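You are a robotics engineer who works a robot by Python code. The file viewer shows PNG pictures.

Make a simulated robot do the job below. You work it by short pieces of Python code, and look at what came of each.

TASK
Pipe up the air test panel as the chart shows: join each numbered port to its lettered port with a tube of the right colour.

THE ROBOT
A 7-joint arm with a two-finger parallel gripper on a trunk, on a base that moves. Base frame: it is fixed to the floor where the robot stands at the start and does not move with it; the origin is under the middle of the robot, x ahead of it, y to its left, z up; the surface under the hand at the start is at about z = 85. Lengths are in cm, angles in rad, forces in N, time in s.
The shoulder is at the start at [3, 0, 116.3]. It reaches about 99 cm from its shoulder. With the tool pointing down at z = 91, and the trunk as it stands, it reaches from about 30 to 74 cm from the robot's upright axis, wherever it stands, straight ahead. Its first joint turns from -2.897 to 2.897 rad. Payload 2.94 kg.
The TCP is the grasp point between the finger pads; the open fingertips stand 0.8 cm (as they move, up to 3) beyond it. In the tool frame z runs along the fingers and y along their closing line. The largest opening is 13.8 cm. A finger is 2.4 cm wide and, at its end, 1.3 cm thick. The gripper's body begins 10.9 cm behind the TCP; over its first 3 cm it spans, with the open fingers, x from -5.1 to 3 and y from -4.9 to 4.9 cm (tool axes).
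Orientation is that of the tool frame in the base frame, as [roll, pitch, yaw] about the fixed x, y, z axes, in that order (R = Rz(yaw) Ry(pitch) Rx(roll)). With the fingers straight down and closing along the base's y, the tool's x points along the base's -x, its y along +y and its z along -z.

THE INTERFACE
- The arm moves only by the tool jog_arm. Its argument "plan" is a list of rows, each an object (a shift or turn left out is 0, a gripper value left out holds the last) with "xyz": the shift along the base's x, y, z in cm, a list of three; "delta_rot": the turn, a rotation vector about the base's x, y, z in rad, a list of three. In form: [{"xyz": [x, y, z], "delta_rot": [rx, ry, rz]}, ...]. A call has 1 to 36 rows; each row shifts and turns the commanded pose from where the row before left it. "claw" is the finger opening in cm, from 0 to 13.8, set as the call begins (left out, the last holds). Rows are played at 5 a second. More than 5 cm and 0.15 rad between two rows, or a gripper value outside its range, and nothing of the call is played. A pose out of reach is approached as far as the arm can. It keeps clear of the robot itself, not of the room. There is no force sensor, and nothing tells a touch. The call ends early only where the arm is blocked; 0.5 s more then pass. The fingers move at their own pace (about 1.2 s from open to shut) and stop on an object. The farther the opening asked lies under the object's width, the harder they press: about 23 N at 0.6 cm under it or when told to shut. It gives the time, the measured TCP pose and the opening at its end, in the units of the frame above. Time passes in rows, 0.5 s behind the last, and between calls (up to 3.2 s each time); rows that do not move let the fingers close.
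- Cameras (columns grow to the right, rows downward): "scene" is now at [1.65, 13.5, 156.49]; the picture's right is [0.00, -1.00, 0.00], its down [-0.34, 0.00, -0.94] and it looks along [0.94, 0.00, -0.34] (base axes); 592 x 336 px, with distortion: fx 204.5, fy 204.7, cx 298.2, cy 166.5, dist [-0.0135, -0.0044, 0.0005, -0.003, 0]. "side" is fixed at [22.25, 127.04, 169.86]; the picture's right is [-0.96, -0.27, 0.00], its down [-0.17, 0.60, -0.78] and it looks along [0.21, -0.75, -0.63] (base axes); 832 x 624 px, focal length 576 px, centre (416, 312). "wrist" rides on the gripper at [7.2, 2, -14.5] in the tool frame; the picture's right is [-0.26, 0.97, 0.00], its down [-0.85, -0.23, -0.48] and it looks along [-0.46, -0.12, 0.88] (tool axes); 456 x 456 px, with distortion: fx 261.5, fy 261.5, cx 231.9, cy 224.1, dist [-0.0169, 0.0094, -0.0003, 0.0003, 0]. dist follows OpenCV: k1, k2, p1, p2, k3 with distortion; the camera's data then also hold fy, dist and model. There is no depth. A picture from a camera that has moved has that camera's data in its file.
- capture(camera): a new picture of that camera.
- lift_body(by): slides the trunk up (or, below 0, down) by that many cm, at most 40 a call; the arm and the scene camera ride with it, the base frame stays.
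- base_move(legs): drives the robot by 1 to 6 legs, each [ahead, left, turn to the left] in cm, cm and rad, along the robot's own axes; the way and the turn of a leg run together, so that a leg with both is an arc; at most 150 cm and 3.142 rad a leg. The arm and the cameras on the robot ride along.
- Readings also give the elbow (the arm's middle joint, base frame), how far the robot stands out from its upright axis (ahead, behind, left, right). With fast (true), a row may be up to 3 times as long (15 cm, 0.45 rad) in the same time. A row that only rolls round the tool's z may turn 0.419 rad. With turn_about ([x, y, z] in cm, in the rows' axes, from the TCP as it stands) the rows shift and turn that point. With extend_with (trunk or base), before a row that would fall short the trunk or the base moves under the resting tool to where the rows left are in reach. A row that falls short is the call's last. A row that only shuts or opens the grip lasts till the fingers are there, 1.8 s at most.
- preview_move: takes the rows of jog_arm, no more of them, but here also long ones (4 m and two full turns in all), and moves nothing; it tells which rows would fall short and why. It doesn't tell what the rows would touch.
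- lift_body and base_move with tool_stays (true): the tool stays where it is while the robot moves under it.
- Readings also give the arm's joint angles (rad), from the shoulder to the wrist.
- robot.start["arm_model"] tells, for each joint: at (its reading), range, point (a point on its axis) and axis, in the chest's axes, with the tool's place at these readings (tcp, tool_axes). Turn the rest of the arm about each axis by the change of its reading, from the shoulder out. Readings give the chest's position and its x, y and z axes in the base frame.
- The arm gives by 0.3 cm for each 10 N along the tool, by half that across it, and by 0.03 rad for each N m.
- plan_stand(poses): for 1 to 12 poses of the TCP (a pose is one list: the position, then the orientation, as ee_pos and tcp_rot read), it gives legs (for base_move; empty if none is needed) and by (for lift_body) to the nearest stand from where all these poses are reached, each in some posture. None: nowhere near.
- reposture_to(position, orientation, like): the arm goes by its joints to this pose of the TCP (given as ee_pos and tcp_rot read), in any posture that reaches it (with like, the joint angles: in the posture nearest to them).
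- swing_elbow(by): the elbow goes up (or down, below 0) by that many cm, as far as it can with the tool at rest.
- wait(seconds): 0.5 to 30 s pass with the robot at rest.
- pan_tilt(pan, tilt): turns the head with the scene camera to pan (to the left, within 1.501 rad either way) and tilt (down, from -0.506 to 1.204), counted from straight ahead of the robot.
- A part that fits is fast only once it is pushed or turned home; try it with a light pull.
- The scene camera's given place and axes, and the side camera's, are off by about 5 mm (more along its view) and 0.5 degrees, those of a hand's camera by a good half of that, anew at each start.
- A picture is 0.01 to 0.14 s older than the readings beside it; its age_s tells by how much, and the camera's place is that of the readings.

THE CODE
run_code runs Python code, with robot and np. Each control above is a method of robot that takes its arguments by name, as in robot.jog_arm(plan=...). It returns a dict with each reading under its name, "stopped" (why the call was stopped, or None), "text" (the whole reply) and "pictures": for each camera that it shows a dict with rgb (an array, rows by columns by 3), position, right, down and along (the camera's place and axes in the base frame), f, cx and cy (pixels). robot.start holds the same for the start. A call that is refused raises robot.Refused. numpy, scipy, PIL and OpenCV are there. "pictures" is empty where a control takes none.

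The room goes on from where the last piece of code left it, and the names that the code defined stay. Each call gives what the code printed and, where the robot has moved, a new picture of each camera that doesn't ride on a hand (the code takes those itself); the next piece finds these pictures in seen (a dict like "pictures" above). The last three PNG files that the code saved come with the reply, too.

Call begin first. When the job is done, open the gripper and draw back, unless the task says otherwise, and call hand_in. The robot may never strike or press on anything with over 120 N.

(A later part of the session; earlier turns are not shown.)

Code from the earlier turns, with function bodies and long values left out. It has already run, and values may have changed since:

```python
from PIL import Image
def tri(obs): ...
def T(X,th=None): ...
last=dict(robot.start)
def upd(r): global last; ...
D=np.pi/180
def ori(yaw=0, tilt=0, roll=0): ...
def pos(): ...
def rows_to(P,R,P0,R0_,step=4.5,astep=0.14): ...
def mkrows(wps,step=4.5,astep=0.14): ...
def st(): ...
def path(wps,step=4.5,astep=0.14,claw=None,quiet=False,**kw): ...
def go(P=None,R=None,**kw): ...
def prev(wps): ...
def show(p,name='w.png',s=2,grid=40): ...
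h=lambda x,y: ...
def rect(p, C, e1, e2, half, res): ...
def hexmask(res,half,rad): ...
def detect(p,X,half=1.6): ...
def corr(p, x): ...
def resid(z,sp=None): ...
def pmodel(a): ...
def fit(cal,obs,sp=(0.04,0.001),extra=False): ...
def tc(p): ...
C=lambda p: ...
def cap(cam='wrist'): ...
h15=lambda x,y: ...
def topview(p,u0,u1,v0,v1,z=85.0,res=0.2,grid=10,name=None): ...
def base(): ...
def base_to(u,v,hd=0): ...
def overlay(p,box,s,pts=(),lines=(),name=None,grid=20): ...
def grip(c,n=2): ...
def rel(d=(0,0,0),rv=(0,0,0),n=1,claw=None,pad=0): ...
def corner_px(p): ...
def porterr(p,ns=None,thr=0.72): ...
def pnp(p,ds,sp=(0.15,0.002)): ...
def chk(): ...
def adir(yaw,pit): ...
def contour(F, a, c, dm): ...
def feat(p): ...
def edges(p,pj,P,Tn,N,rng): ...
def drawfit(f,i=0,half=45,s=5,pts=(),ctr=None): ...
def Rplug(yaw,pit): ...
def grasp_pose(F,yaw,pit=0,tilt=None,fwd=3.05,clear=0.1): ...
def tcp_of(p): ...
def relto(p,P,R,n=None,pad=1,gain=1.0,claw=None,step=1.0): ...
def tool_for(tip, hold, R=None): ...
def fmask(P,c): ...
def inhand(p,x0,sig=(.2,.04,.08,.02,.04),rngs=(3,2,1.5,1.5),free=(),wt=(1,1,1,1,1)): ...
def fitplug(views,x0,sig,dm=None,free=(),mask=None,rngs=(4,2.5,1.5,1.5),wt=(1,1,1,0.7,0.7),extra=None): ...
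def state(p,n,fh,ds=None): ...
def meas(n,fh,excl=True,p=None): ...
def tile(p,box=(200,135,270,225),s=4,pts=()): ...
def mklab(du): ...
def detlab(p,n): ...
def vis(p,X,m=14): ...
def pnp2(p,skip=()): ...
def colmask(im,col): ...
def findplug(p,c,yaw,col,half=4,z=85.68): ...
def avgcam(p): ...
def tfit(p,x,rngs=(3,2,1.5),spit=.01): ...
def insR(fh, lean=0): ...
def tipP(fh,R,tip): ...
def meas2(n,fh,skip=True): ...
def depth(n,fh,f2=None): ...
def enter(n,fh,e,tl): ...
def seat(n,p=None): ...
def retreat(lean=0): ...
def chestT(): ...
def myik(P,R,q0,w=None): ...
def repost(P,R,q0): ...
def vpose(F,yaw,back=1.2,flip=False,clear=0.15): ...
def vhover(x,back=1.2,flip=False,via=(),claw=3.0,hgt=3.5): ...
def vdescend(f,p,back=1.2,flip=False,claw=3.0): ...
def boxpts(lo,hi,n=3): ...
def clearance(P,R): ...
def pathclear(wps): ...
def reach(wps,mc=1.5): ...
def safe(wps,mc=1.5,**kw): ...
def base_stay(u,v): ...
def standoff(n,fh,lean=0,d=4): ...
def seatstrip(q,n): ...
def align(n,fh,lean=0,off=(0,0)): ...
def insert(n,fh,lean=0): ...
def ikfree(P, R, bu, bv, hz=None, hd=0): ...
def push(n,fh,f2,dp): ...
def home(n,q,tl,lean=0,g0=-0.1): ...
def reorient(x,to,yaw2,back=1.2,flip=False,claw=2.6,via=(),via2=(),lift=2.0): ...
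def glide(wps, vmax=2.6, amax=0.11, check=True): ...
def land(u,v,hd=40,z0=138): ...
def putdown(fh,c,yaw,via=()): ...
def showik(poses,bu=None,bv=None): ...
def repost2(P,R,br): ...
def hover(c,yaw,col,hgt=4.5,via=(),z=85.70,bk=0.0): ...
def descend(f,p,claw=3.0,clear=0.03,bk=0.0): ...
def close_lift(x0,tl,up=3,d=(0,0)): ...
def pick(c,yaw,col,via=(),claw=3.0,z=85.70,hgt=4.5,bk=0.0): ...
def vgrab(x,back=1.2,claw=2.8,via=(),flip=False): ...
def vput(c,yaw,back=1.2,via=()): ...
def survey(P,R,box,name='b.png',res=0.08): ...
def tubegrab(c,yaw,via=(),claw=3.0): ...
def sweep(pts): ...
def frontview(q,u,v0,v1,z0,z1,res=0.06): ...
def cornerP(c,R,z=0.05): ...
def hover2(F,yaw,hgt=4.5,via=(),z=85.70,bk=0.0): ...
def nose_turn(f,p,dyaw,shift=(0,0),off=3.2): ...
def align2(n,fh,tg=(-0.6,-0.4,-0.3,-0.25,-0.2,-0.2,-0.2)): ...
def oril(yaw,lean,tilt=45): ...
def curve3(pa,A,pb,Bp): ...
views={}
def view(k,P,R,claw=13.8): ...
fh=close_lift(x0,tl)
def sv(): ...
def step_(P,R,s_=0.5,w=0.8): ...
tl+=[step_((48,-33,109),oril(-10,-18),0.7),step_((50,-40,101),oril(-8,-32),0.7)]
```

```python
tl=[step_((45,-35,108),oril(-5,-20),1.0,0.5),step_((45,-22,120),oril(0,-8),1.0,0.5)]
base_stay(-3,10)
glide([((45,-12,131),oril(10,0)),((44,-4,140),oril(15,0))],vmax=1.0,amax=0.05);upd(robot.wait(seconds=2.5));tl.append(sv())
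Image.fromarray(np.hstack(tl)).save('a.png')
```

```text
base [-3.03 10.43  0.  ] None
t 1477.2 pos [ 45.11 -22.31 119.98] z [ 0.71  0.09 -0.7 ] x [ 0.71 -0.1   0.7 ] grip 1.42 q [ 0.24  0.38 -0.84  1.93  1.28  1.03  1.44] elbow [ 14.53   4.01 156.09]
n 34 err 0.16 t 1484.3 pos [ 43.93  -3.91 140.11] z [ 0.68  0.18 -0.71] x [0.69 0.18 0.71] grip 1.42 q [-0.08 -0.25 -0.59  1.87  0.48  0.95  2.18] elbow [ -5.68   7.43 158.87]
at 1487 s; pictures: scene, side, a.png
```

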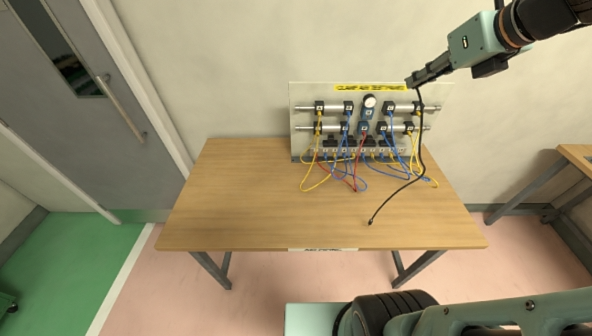

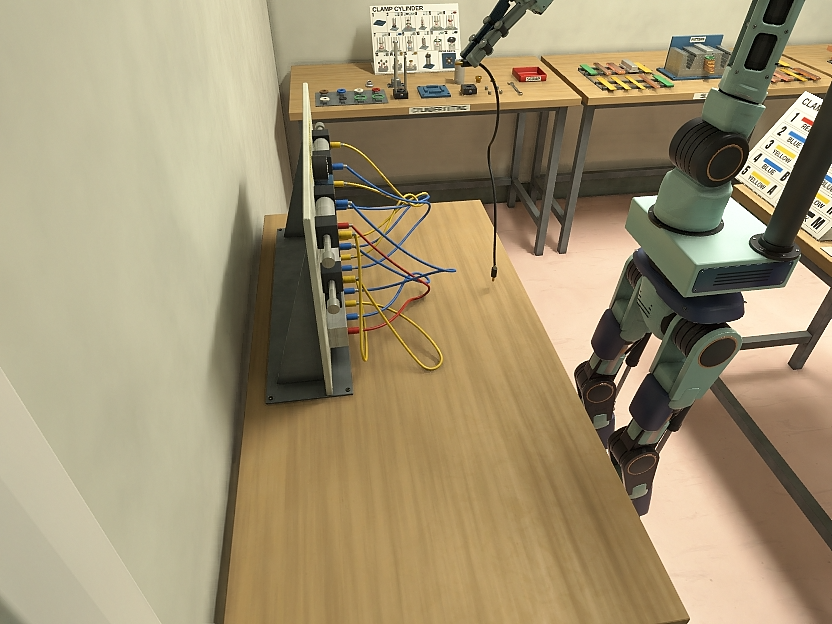

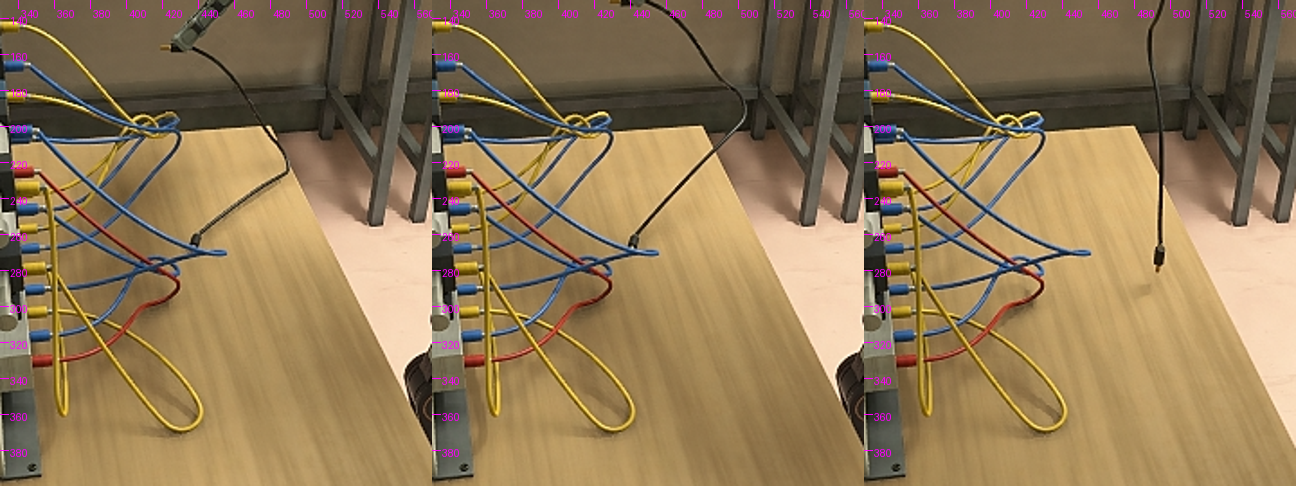

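```python
def sz(): return np.array(overlay(cap('side'),(440,230,530,320),4))
def step_(P,R,s_=0.5,w=0.8,f=sv):
    safe([(P,R)],step=s_,astep=0.03,quiet=True);upd(robot.wait(seconds=w));return f()
tl=[step_((44,-4,136.3),oril(15,0),0.4,1,sz),step_((48,-4.5,135),oril(13,0),0.4,1,sz),step_((51,-5.5,133),oril(10,0),0.4,1,sz),step_((51,-8,130),oril(5,0),0.4,1,sz)]
Image.fromarray(np.hstack(tl)).save('a.png')
```

```text
at 1502 s; pictures: scene, side, a.png
```

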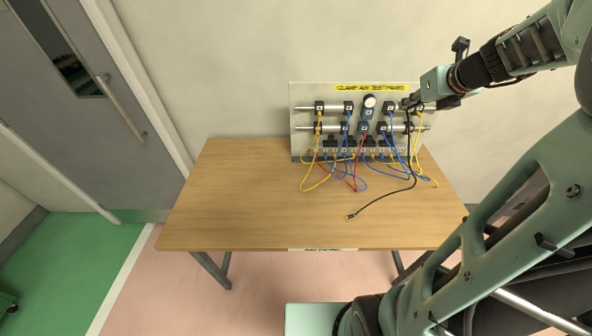

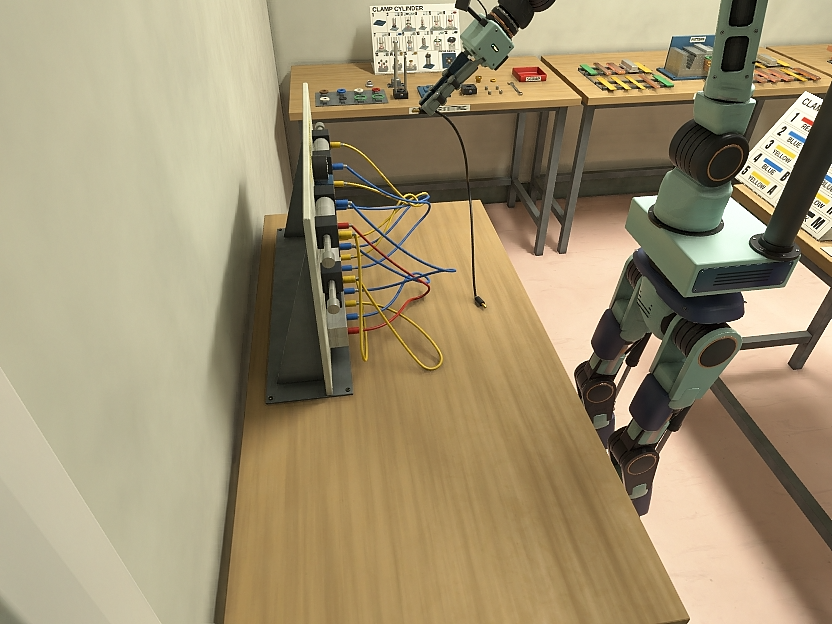

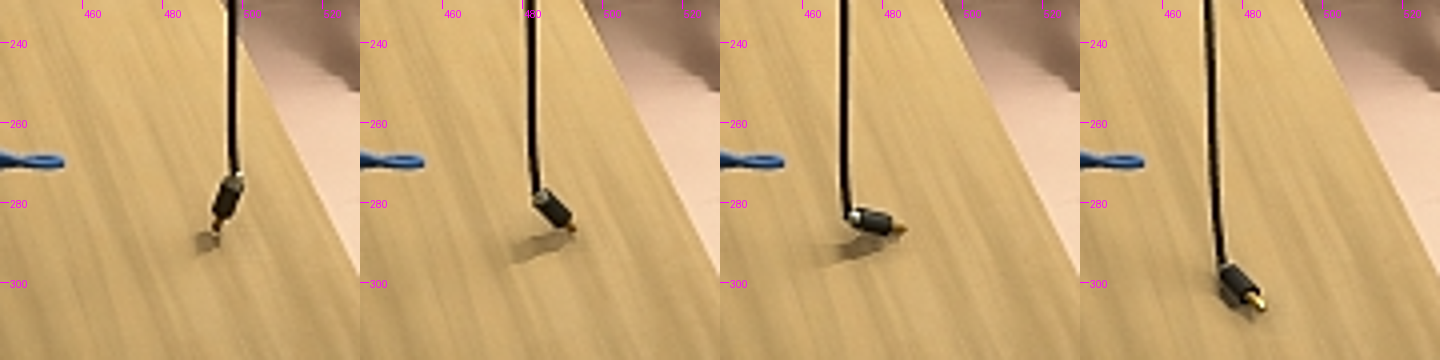

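```python
tl=[step_((48,-16,124),oril(-5,0),0.6),step_((47,-25,117),oril(-10,-8),0.7)]
base_stay(-2,-6)
tl+=[step_((48,-33,109),oril(-10,-18),0.7)]
Image.fromarray(np.hstack(tl)).save('a.png');st()
```

```text
base [-1.75 -6.6   0.01] None
t 1515.4 pos [ 47.04 -24.98 117.  ] z [ 0.71 -0.02 -0.7 ] x [ 0.68 -0.21  0.7 ] grip 1.42 q [ 0.    0.07 -0.61  2.33  1.5   0.43  1.45] elbow [  6.56  -8.37 159.25]
t 1520.3 pos [ 48.1  -33.15 109.22] z [ 0.73  0.09 -0.67] x [ 0.66 -0.34  0.67] grip 1.42 q [ 0.29  0.49 -0.63  2.15  1.68  0.89  1.28] elbow [ 19.61 -14.15 153.69]
at 1520 s; pictures: scene, side, a.png
```

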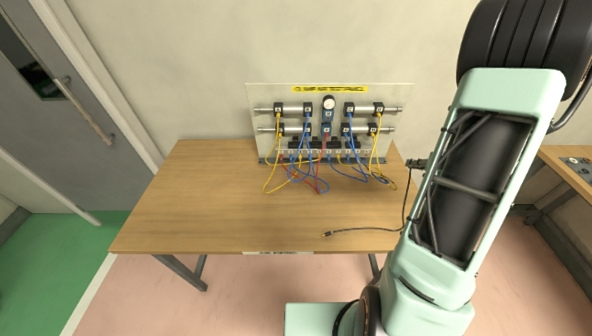

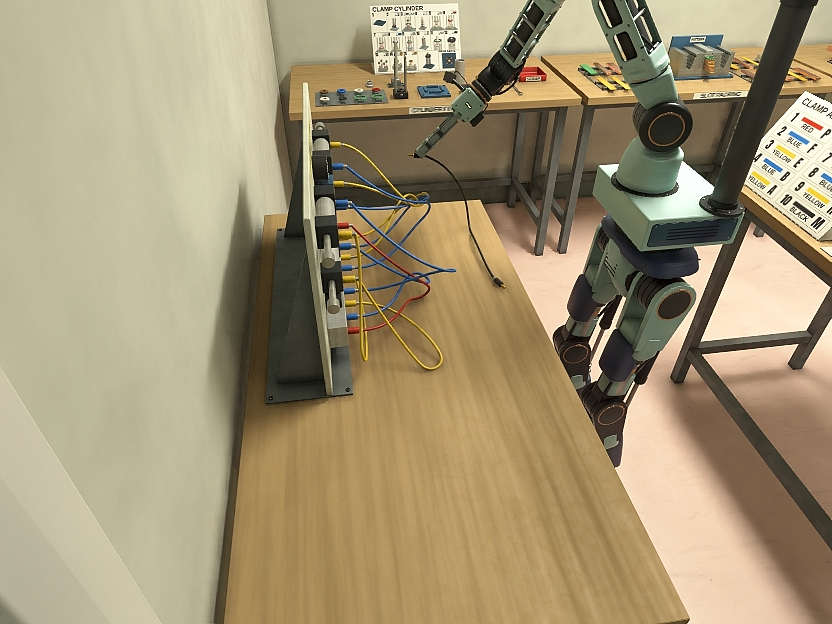

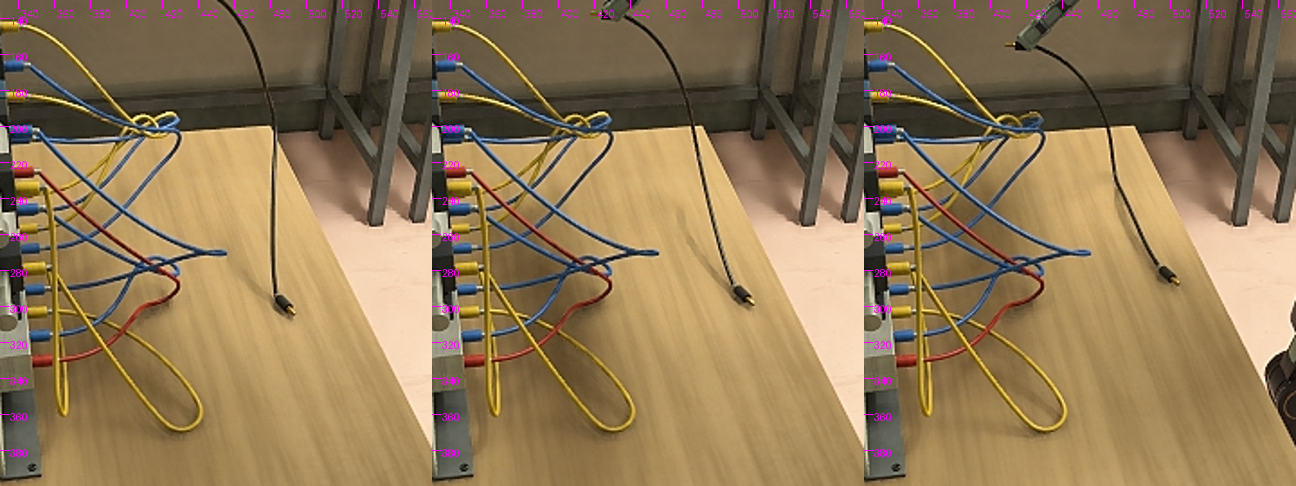

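```python
tl=[step_((52,-39,105),oril(-8,-30),0.7),step_((57,-40,99),oril(-4,-42),0.7)]
base_stay(2,-16)
tl+=[step_((59,-38,94),oril(0,-55),0.7)]
Image.fromarray(np.hstack(tl)).save('a.png');st();show(cap(),'w.png',2)
```

```text
base [  1.91 -15.54  -0.01] None
t 1530.2 pos [ 57.   -39.64  99.03] z [ 0.74  0.42 -0.53] x [ 0.67 -0.52  0.52] grip 1.42 q [ 0.51  0.93 -0.41  1.83  1.7   1.25  1.43] elbow [ 30.88 -31.83 142.39]
t 1533.1 pos [ 58.87 -37.96  93.99] z [ 0.71  0.58 -0.41] x [ 0.71 -0.58  0.41] grip 1.42 q [ 0.59  1.16 -0.31  1.6   1.65  1.38  1.56] elbow [ 33.08 -35.87 134.65]
at 1533 s; pictures: scene, side, a.png, w.png
```

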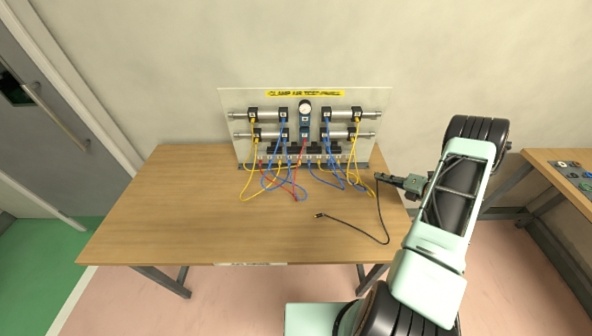

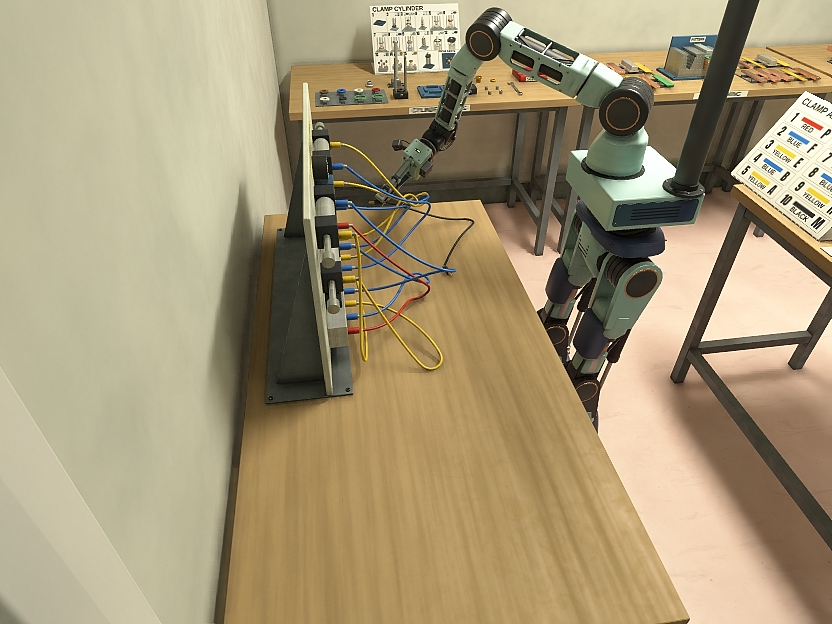

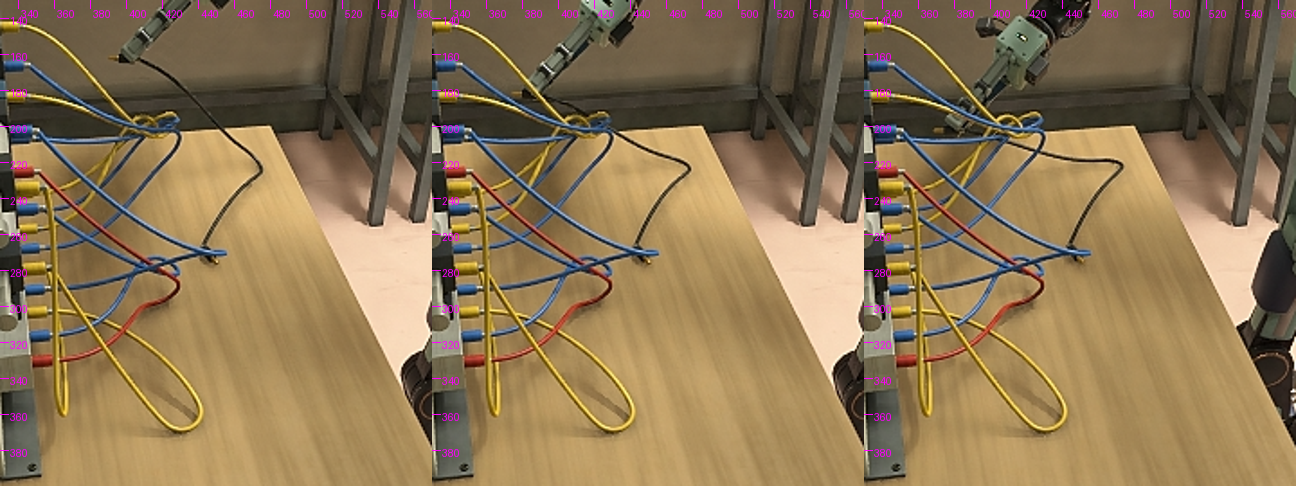

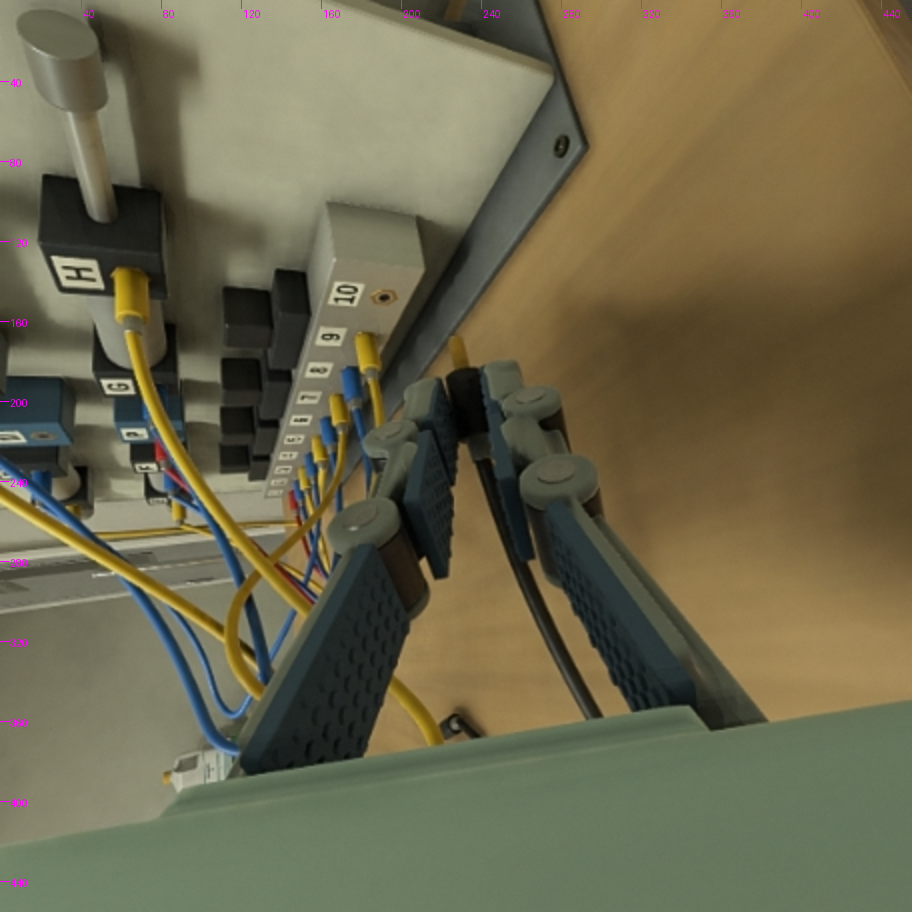

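```python
X,r_=tri([(views['v2'],(186,248)),(views['v3'],(289,258)),(views['v1'],(355,256))]);print(T(X),r_)
X,r_=tri([(views['v2'],(163,220)),(views['v3'],(232,252)),(views['v1'],(306,258))]);print('8G',T(X),r_)
X,r_=tri([(views['v2'],(156,188)),(views['v3'],(212,222)),(views['v1'],(274,235))]);print('7D',T(X),r_)
X,r_=tri([(views['v2'],(125,183)),(views['v3'],(178,245)),(views['v1'],(246,263))]);print('6C',T(X),r_)
P,R=standoff('10',fh,-55,5);print(P)
tl=[step_(P+[-1,-4,0.3],R,0.6)]
show(cap(),'w.png',2)
```

```text
[ 48.   -31.31  95.77] [array([-2. , -0.9]), array([2.9, 0.1]), array([ 0. , -0.7])]
8G [ 48.79 -26.07  97.04] [array([-6.6, -3.1]), array([ 7.2, -2. ]), array([ 1.8, -0.4])]
7D [ 51.93 -23.1   97.71] [array([-1.6, -3.1]), array([ 2.3, -0.6]), array([1.8, 1.9])]
6C [ 49.52 -19.34  98.89] [array([-5.1, -2.6]), array([ 4.9, -1. ]), array([ 1.6, -0.4])]
[ 63.   -27.6   92.44]
at 1537 s; pictures: scene, side, w.png
```

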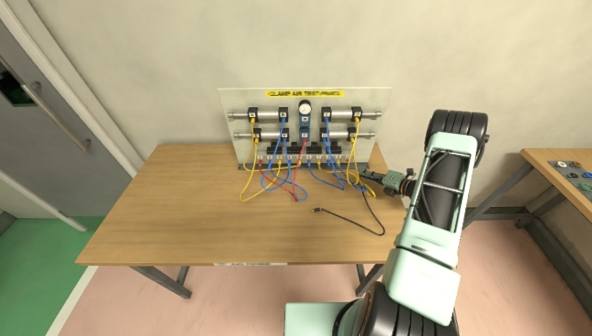

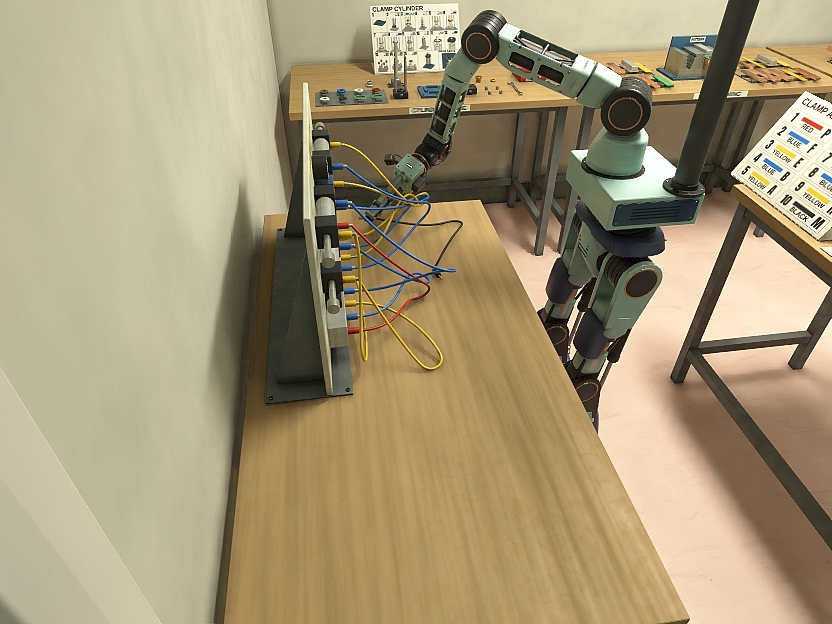

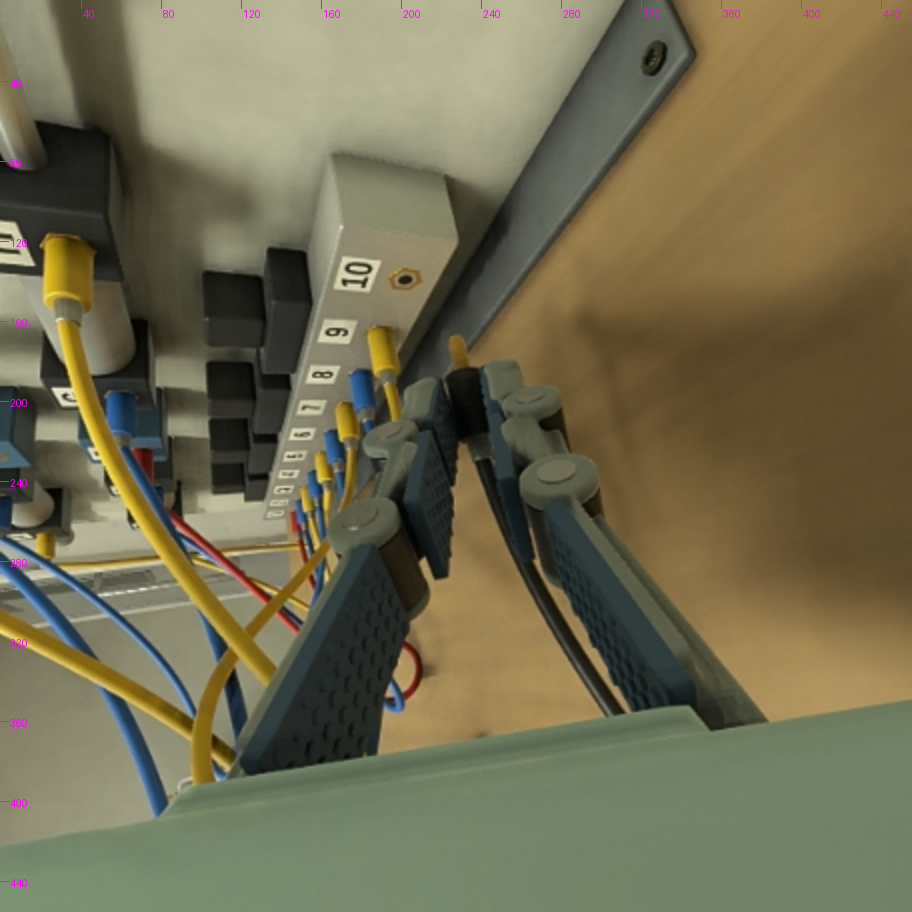

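```python
P,R=standoff('10',fh,-55,3)
safe([(P+[0,-2.5,0.1],R),(P,R)],step=0.6,quiet=True,mc=0.5);upd(robot.wait(seconds=0.8))
p=cap();show(p,'w.png',2);print(pnp2(p,('10',))[1:])
```

```text
(['L8', 'L9', 'L10'], np.float64(0.06854723846222871))
at 1540 s; pictures: scene, side, w.png
```

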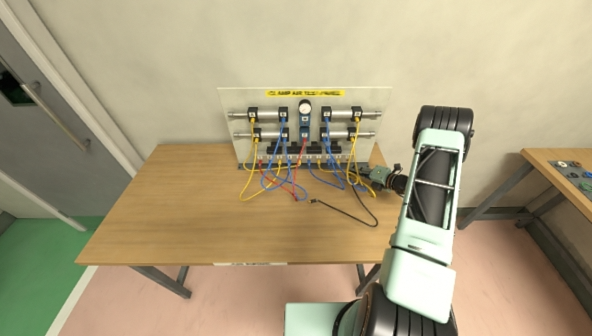

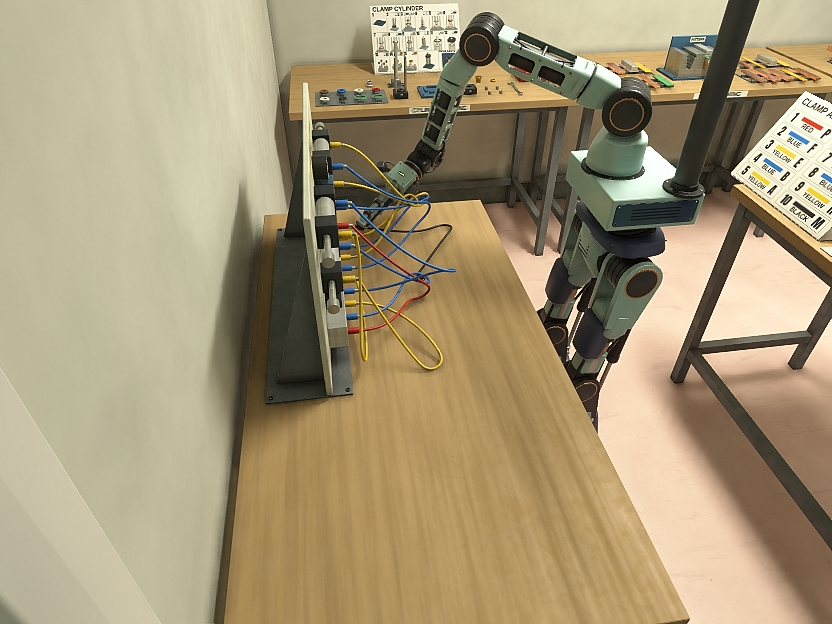

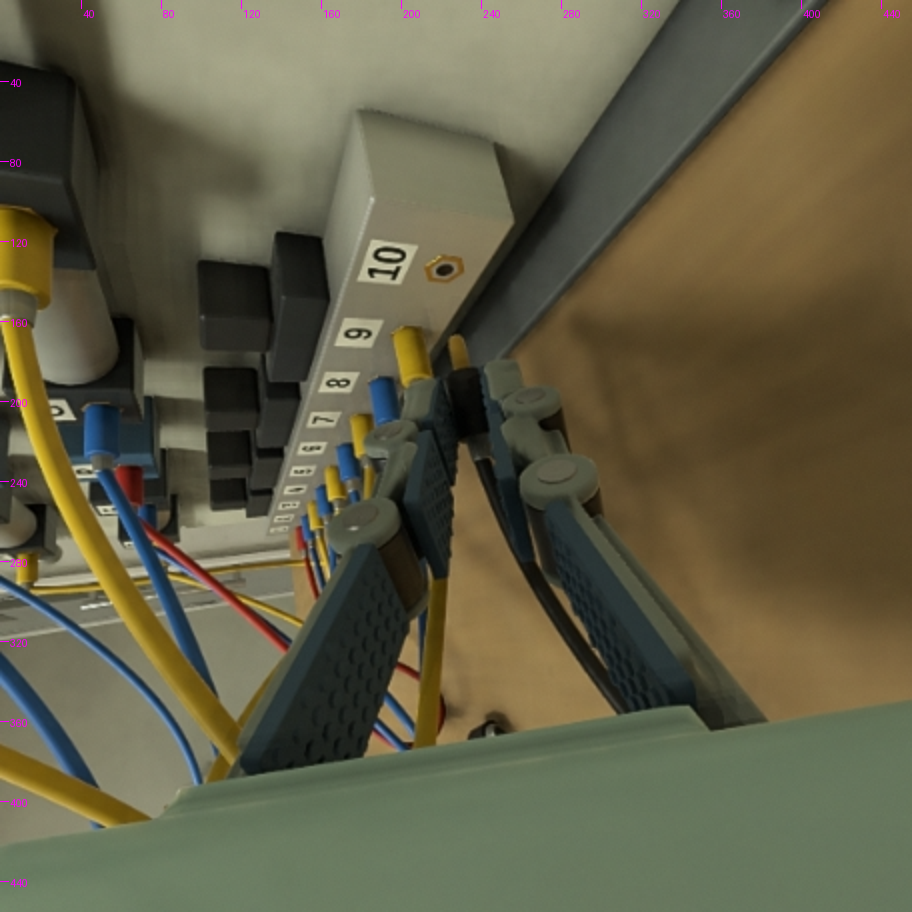

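```python
insert('10',fh,-55)
show(cap(),'w.png',1.5)
```

```text
held [ 3.13 -0.07 -2.22] [1.59 0.62] 19.0
held [ 3.13 -0.06 -2.22] [2.56 0.59] 19.0
[-2.12  0.05  0.01] [-1.23 -0.01 -0.  ] [-0.6   0.09 -0.03] [-0.28 -0.07 -0.03] [-0.28 -0.09  0.06] [-0.3  -0.06 -0.1 ] [-0.14 -0.01 -0.05] [ 0. -0.] 2 0.04
enter: depth 0.40 [0.42 0.03 0.01] [ 0.2 -0.2] [-0.02 -0.   -0.  ] [0.13 0.1 ]
 push depth 0.63 lag 0.23 [0.64 0.15 0.02] slip -0.01
 push depth 0.89 lag 0.42 [ 0.9   0.05 -0.01] slip -0.01
 push depth 1.34 lag 0.35 [ 1.37  0.09 -0.06] slip -0.03
 seat -0.086 22.0
 home 0.004 lag 0.77 1.37
 home -0.074 lag 1.10 1.37
 SEAT 10 -0.062 26.0
at 1555 s; pictures: scene, side, a.png, w.png
```

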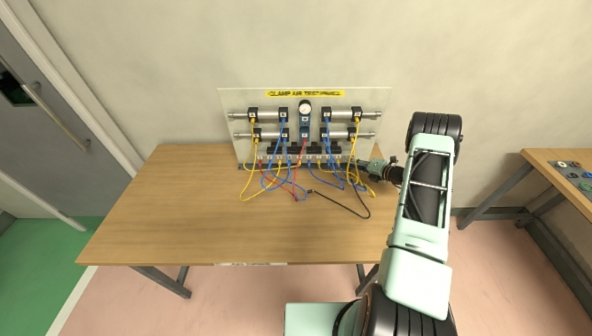

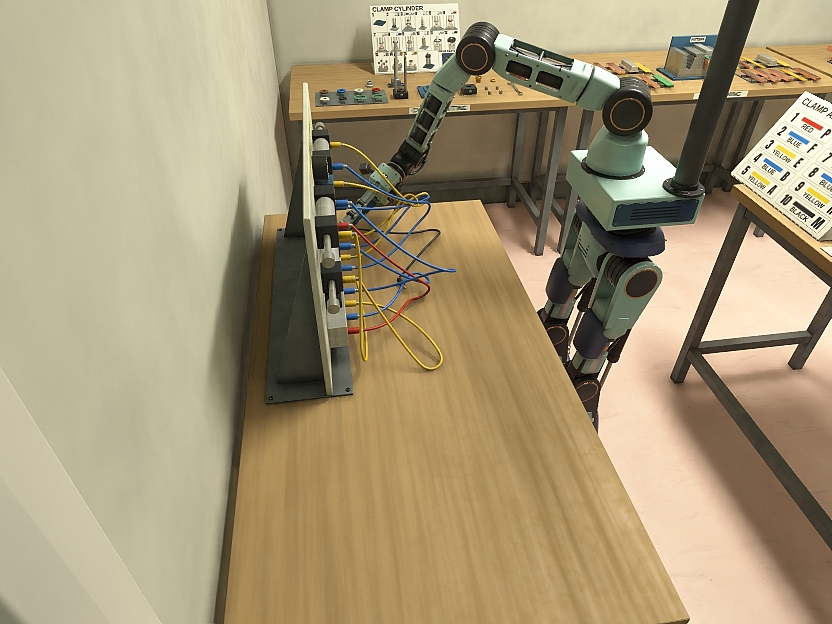

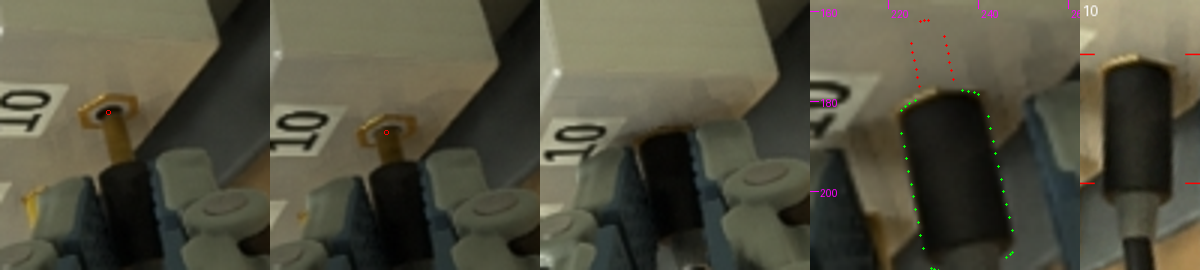

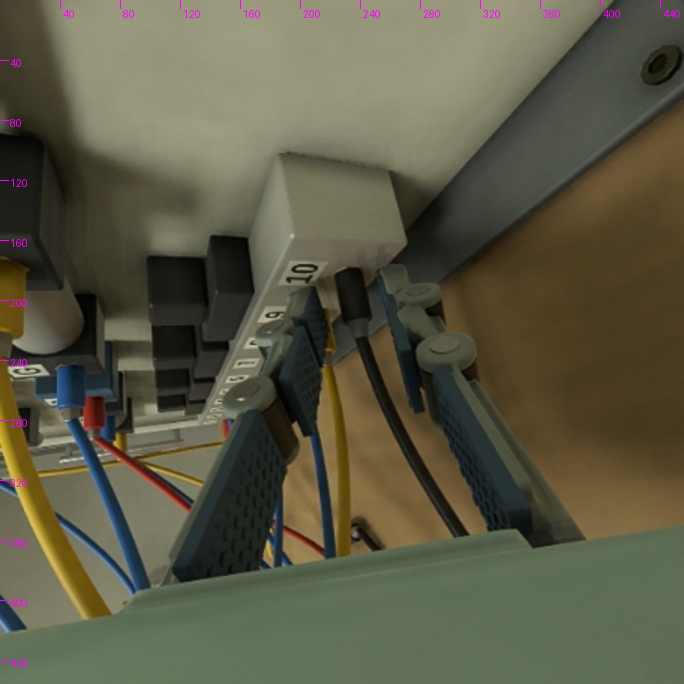

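```python
rel((-1.5,-3.0,1.9),n=4);rel((-3.5,-6,2),n=5)
safe([((58,-41,106),oril(0,-40)),((52,-32,120),oril(0,-15))],step=2.5,quiet=True)
base_stay(2,5)
safe([((52,-8,118),oril(0,0,40)),((52,-7,106),oril(5,0,35))],claw=5.5,step=2.5,quiet=True);upd(robot.wait(seconds=1));st()
p=avgcam(cap());show(p,'w.png',2);topview(p,45,72,-22,8,z=85.68,res=0.04,grid=5,name='b.png')
```

```text
base [ 2.22  4.27 -0.01] None
t 1565.8 pos [ 52.01 -32.61 119.93] z [ 0.71  0.18 -0.68] x [ 0.7  -0.19  0.68] grip 2.81 q [ 0.51  0.53 -0.64  1.68  1.27  1.19  1.57] elbow [ 22.15  -7.22 153.2 ]
t 1570.5 pos [ 52.01  -6.93 106.2 ] z [ 0.58  0.05 -0.82] x [0.81 0.07 0.58] grip 5.47 q [ 0.03  0.3  -0.39  2.33  1.71  0.38  1.08] elbow [ 18.56   3.15 156.68]
at 1571 s; pictures: scene, side, w.png, b.png
```

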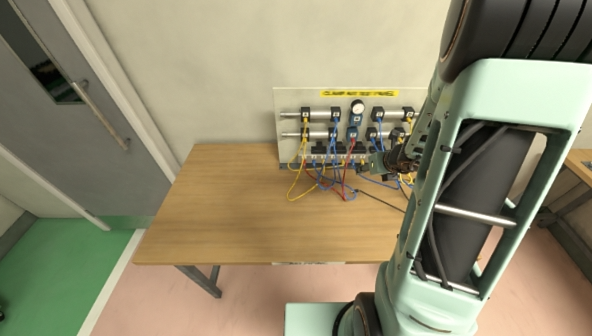

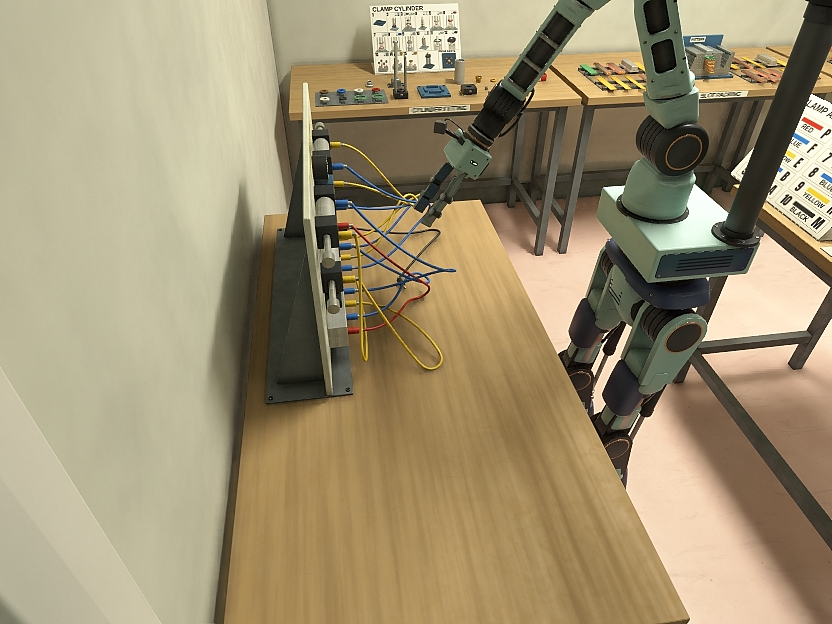

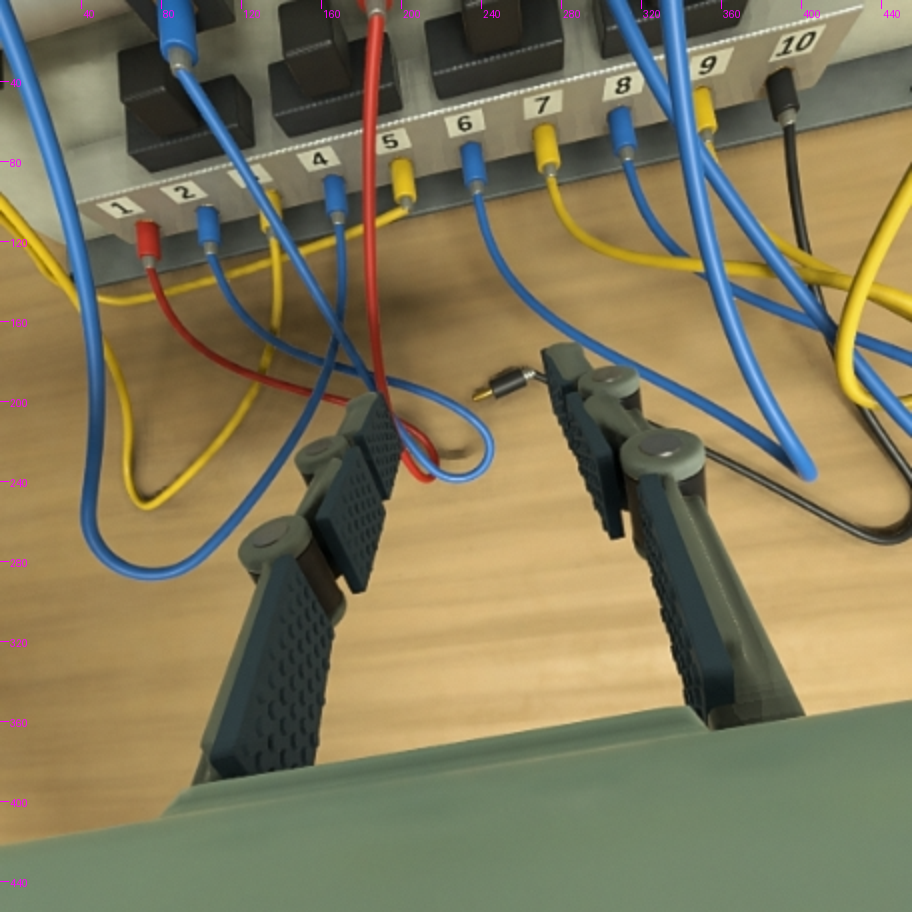

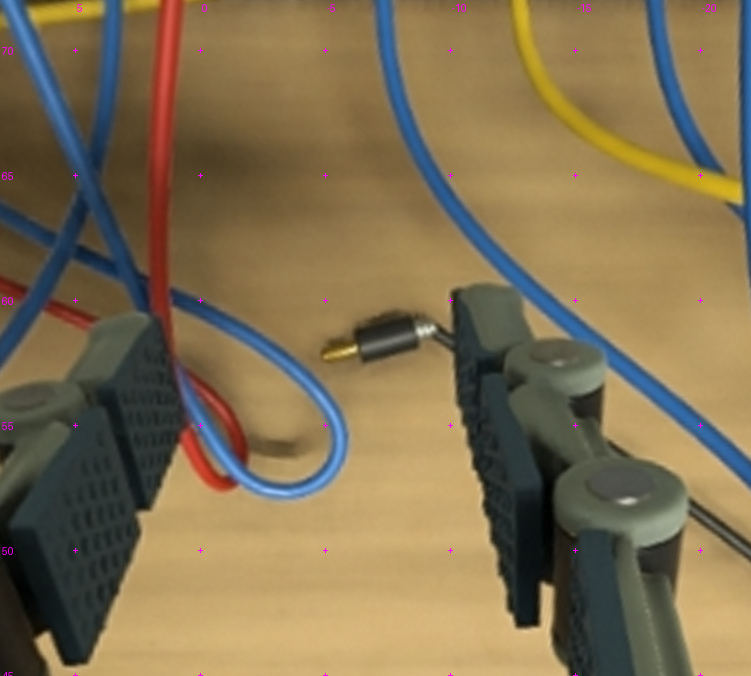

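```python
f=tfit(p,[58.2,-6.3,85.7,105*D,0],rngs=(4,3,2,1.5));print(f['F'],f['x'][3]/D,f['inl'])
P,R=vpose(f['F'],f['x'][3],1.2)
safe([((50,-7,115),ori(20,15,180))],claw=3.6,quiet=True)
base_stay(-1,6)
safe([((52,-7,116),R),(P+[-1,0.5,22],R),(P+[0,0.3,8],R)],step=2,astep=0.1,quiet=True);upd(robot.wait(seconds=0.7));st()
p=avgcam(cap());show(p,'w.png',2);f=tfit(p,f['x'],rngs=(4,3,2,1.5));print(f['F'],f['x'][3]/D,f['inl'])
```

```text
[58.12 -6.27 85.7 ] 105.21612988321763 31.0
base [-1.54  6.33  0.  ] None
t 1573.3 pos [ 49.96  -6.84 114.88] z [ 0.24  0.09 -0.97] x [0.91 0.34 0.25] grip 3.62 q [-0.21  0.35 -0.69  1.85  0.52  0.89  2.05] elbow [ 16.72   7.41 156.31]
t 1580.6 pos [58.32 -6.99 96.35] z [-0.  0. -1.] x [-0.26  0.97  0.  ] grip 3.62 q [ 0.03  0.9  -0.33  1.42  0.33  0.88  0.86] elbow [ 31.71   4.53 143.29]
[58.2 -6.2 85.7] 104.86493320157662 21.0
at 1581 s; pictures: scene, side, w.png
```

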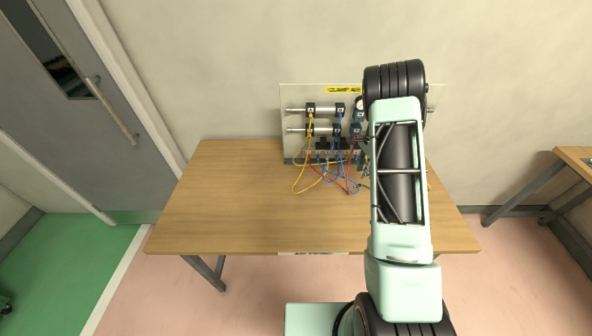

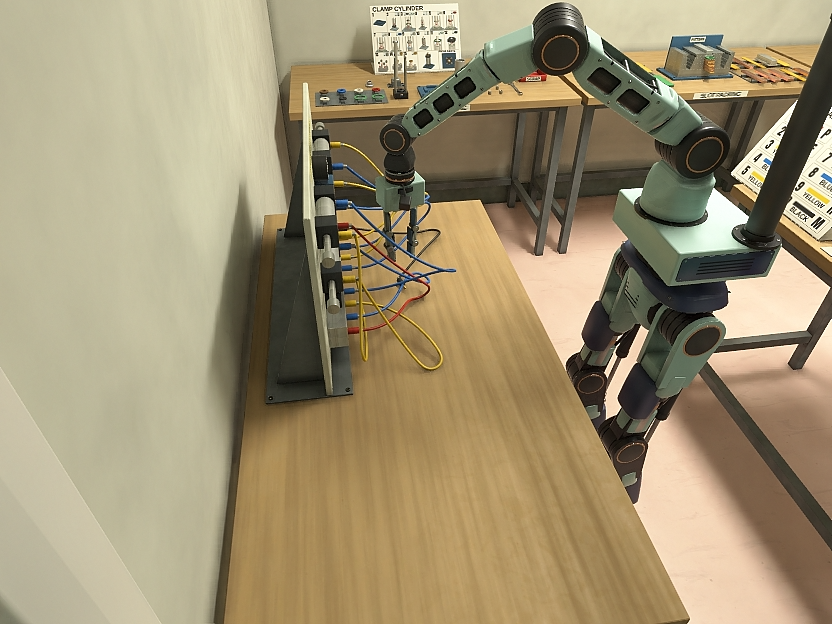

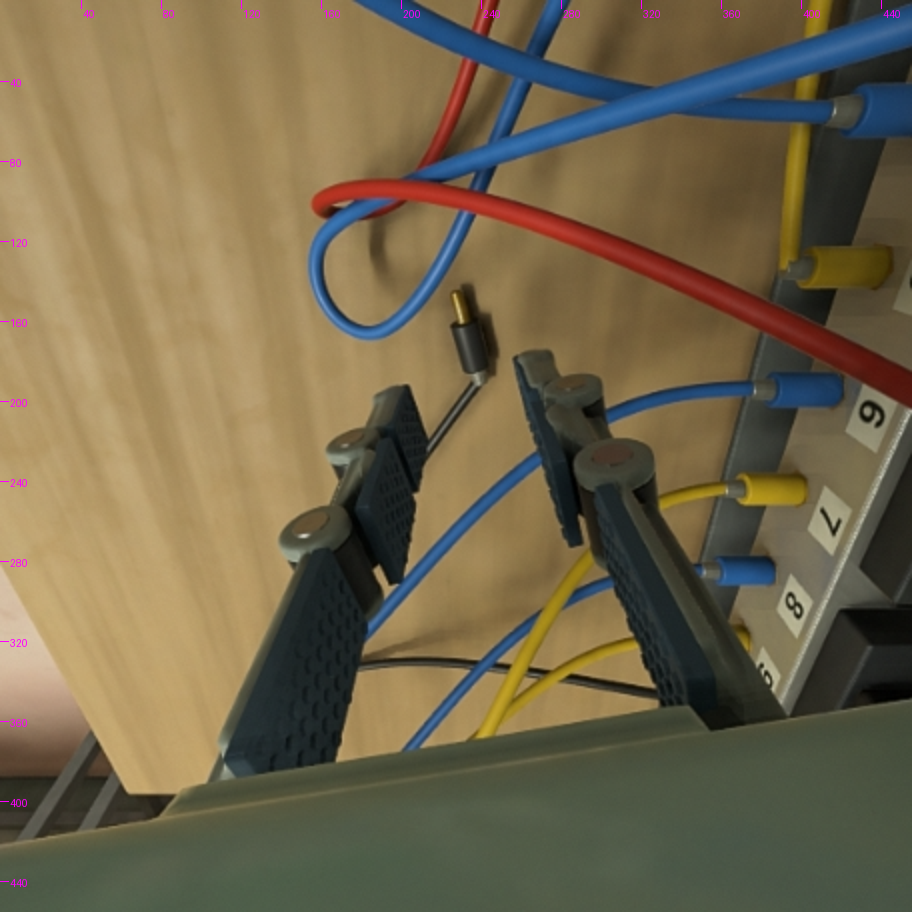

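```python
P,R=vpose(f['F'],f['x'][3],1.2);relto(p,P+[0,0,3.5],R,claw=3.0)
p=avgcam(cap());f=tfit(p,f['x']);print(f['F'],f['x'][3]/D,f['inl'])
tl=vdescend(f,p,1.2,False,2.8)
grip(0,3);w=last['grip_width'];rel((0,0,1.2),n=2,pad=1);tl.append(np.array(overlay(cap(),(180,150,280,250),4)))
Image.fromarray(np.hstack(tl)).save('reo.png');print('grip',w,last['grip_width']);show(cap(),'w.png',1.5)
```

```text
[58.19 -6.26 85.7 ] 105.18617644390379 25.0
[ 0.05 -0.08  0.12]
grip 1.38 1.38
at 1587 s; pictures: scene, side, reo.png, w.png
```

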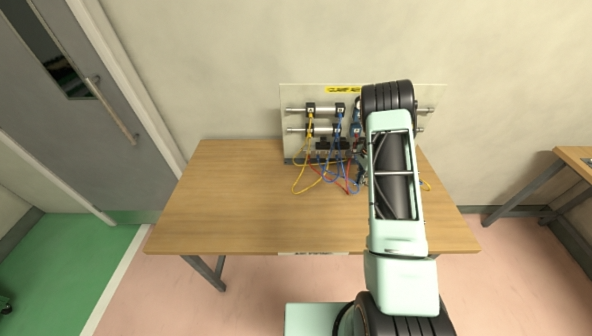

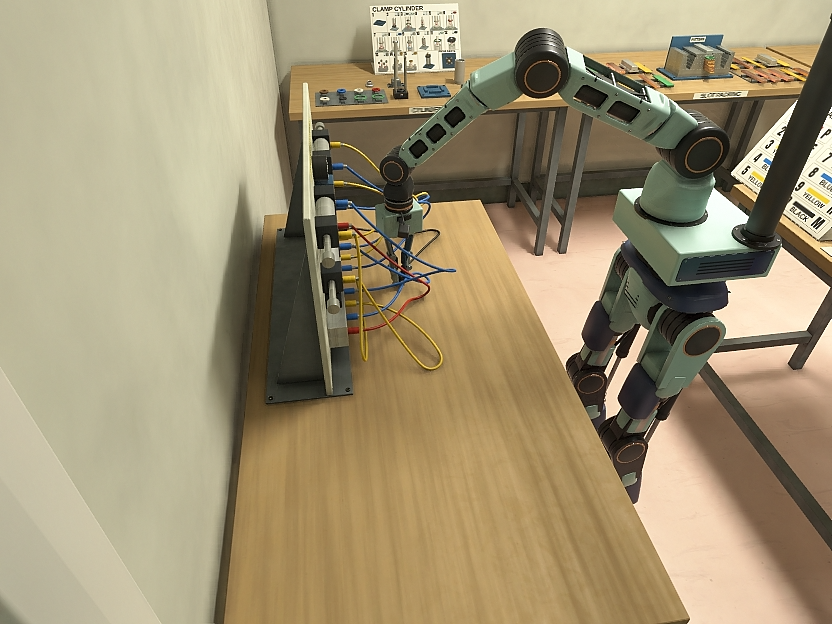

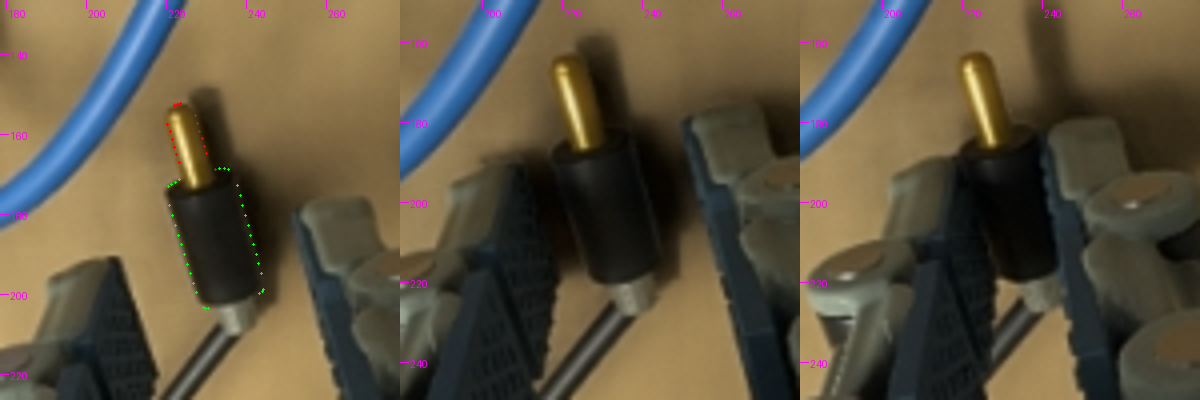

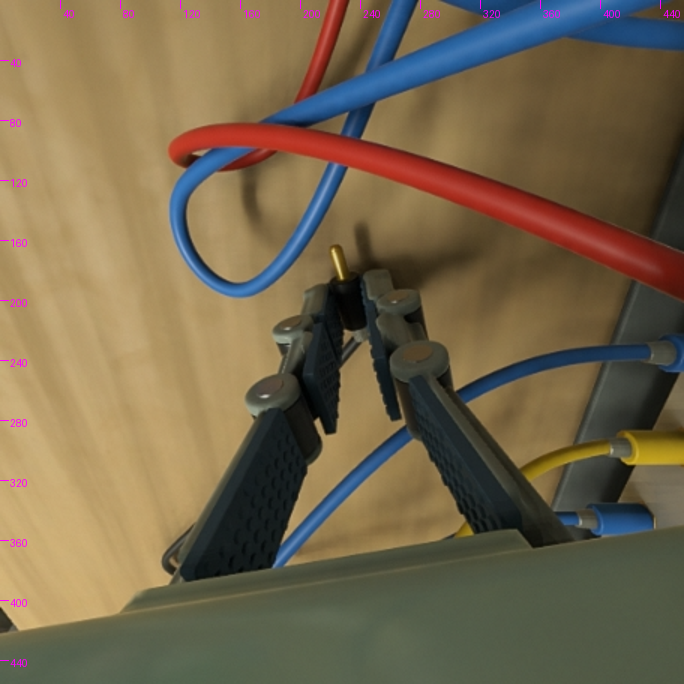

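```python
z_=pos()[2]
safe([((57,-9.5,z_),ori(100,0,180)),((52,-10,z_),ori(80,0,180)),((51,-10,z_),ori(40,0,180)),((51.5,-10,z_),ori(8,0,180))],step=0.8,astep=0.07,quiet=True);st()
P,R=vpose(np.array([51.5+1.2,-10+0.17,85.7]),8*D,1.2)
p=avgcam(cap());relto(p,P+[0,0,0.05],R,step=0.6)
grip(2.4,4);upd(robot.wait(seconds=1));t1=tile(cap(),(170,130,310,270),3)
rel((0,0,4),n=5);upd(robot.wait(seconds=1));p=avgcam(cap());t2=tile(p,(170,130,310,270),3)
Image.fromarray(np.hstack([t1,t2])).save('a.png')
f=tfit(p,[52.7,-9.8,85.7,8*D,0],rngs=(4,3,2,1.5));print(f['F'],f['x'][3]/D,f['inl'])
```

```text
t 1593.0 pos [ 51.34 -10.2   89.16] z [-0.  0. -1.] x [0.99 0.14 0.  ] grip 1.38 q [-0.12  1.   -0.62  1.67  0.81  0.75  2.1 ] elbow [ 33.82   8.38 140.39]
[53.01 -9.96 85.7 ] 9.018117817468834 30.0
at 1598 s; pictures: scene, side, a.png
```

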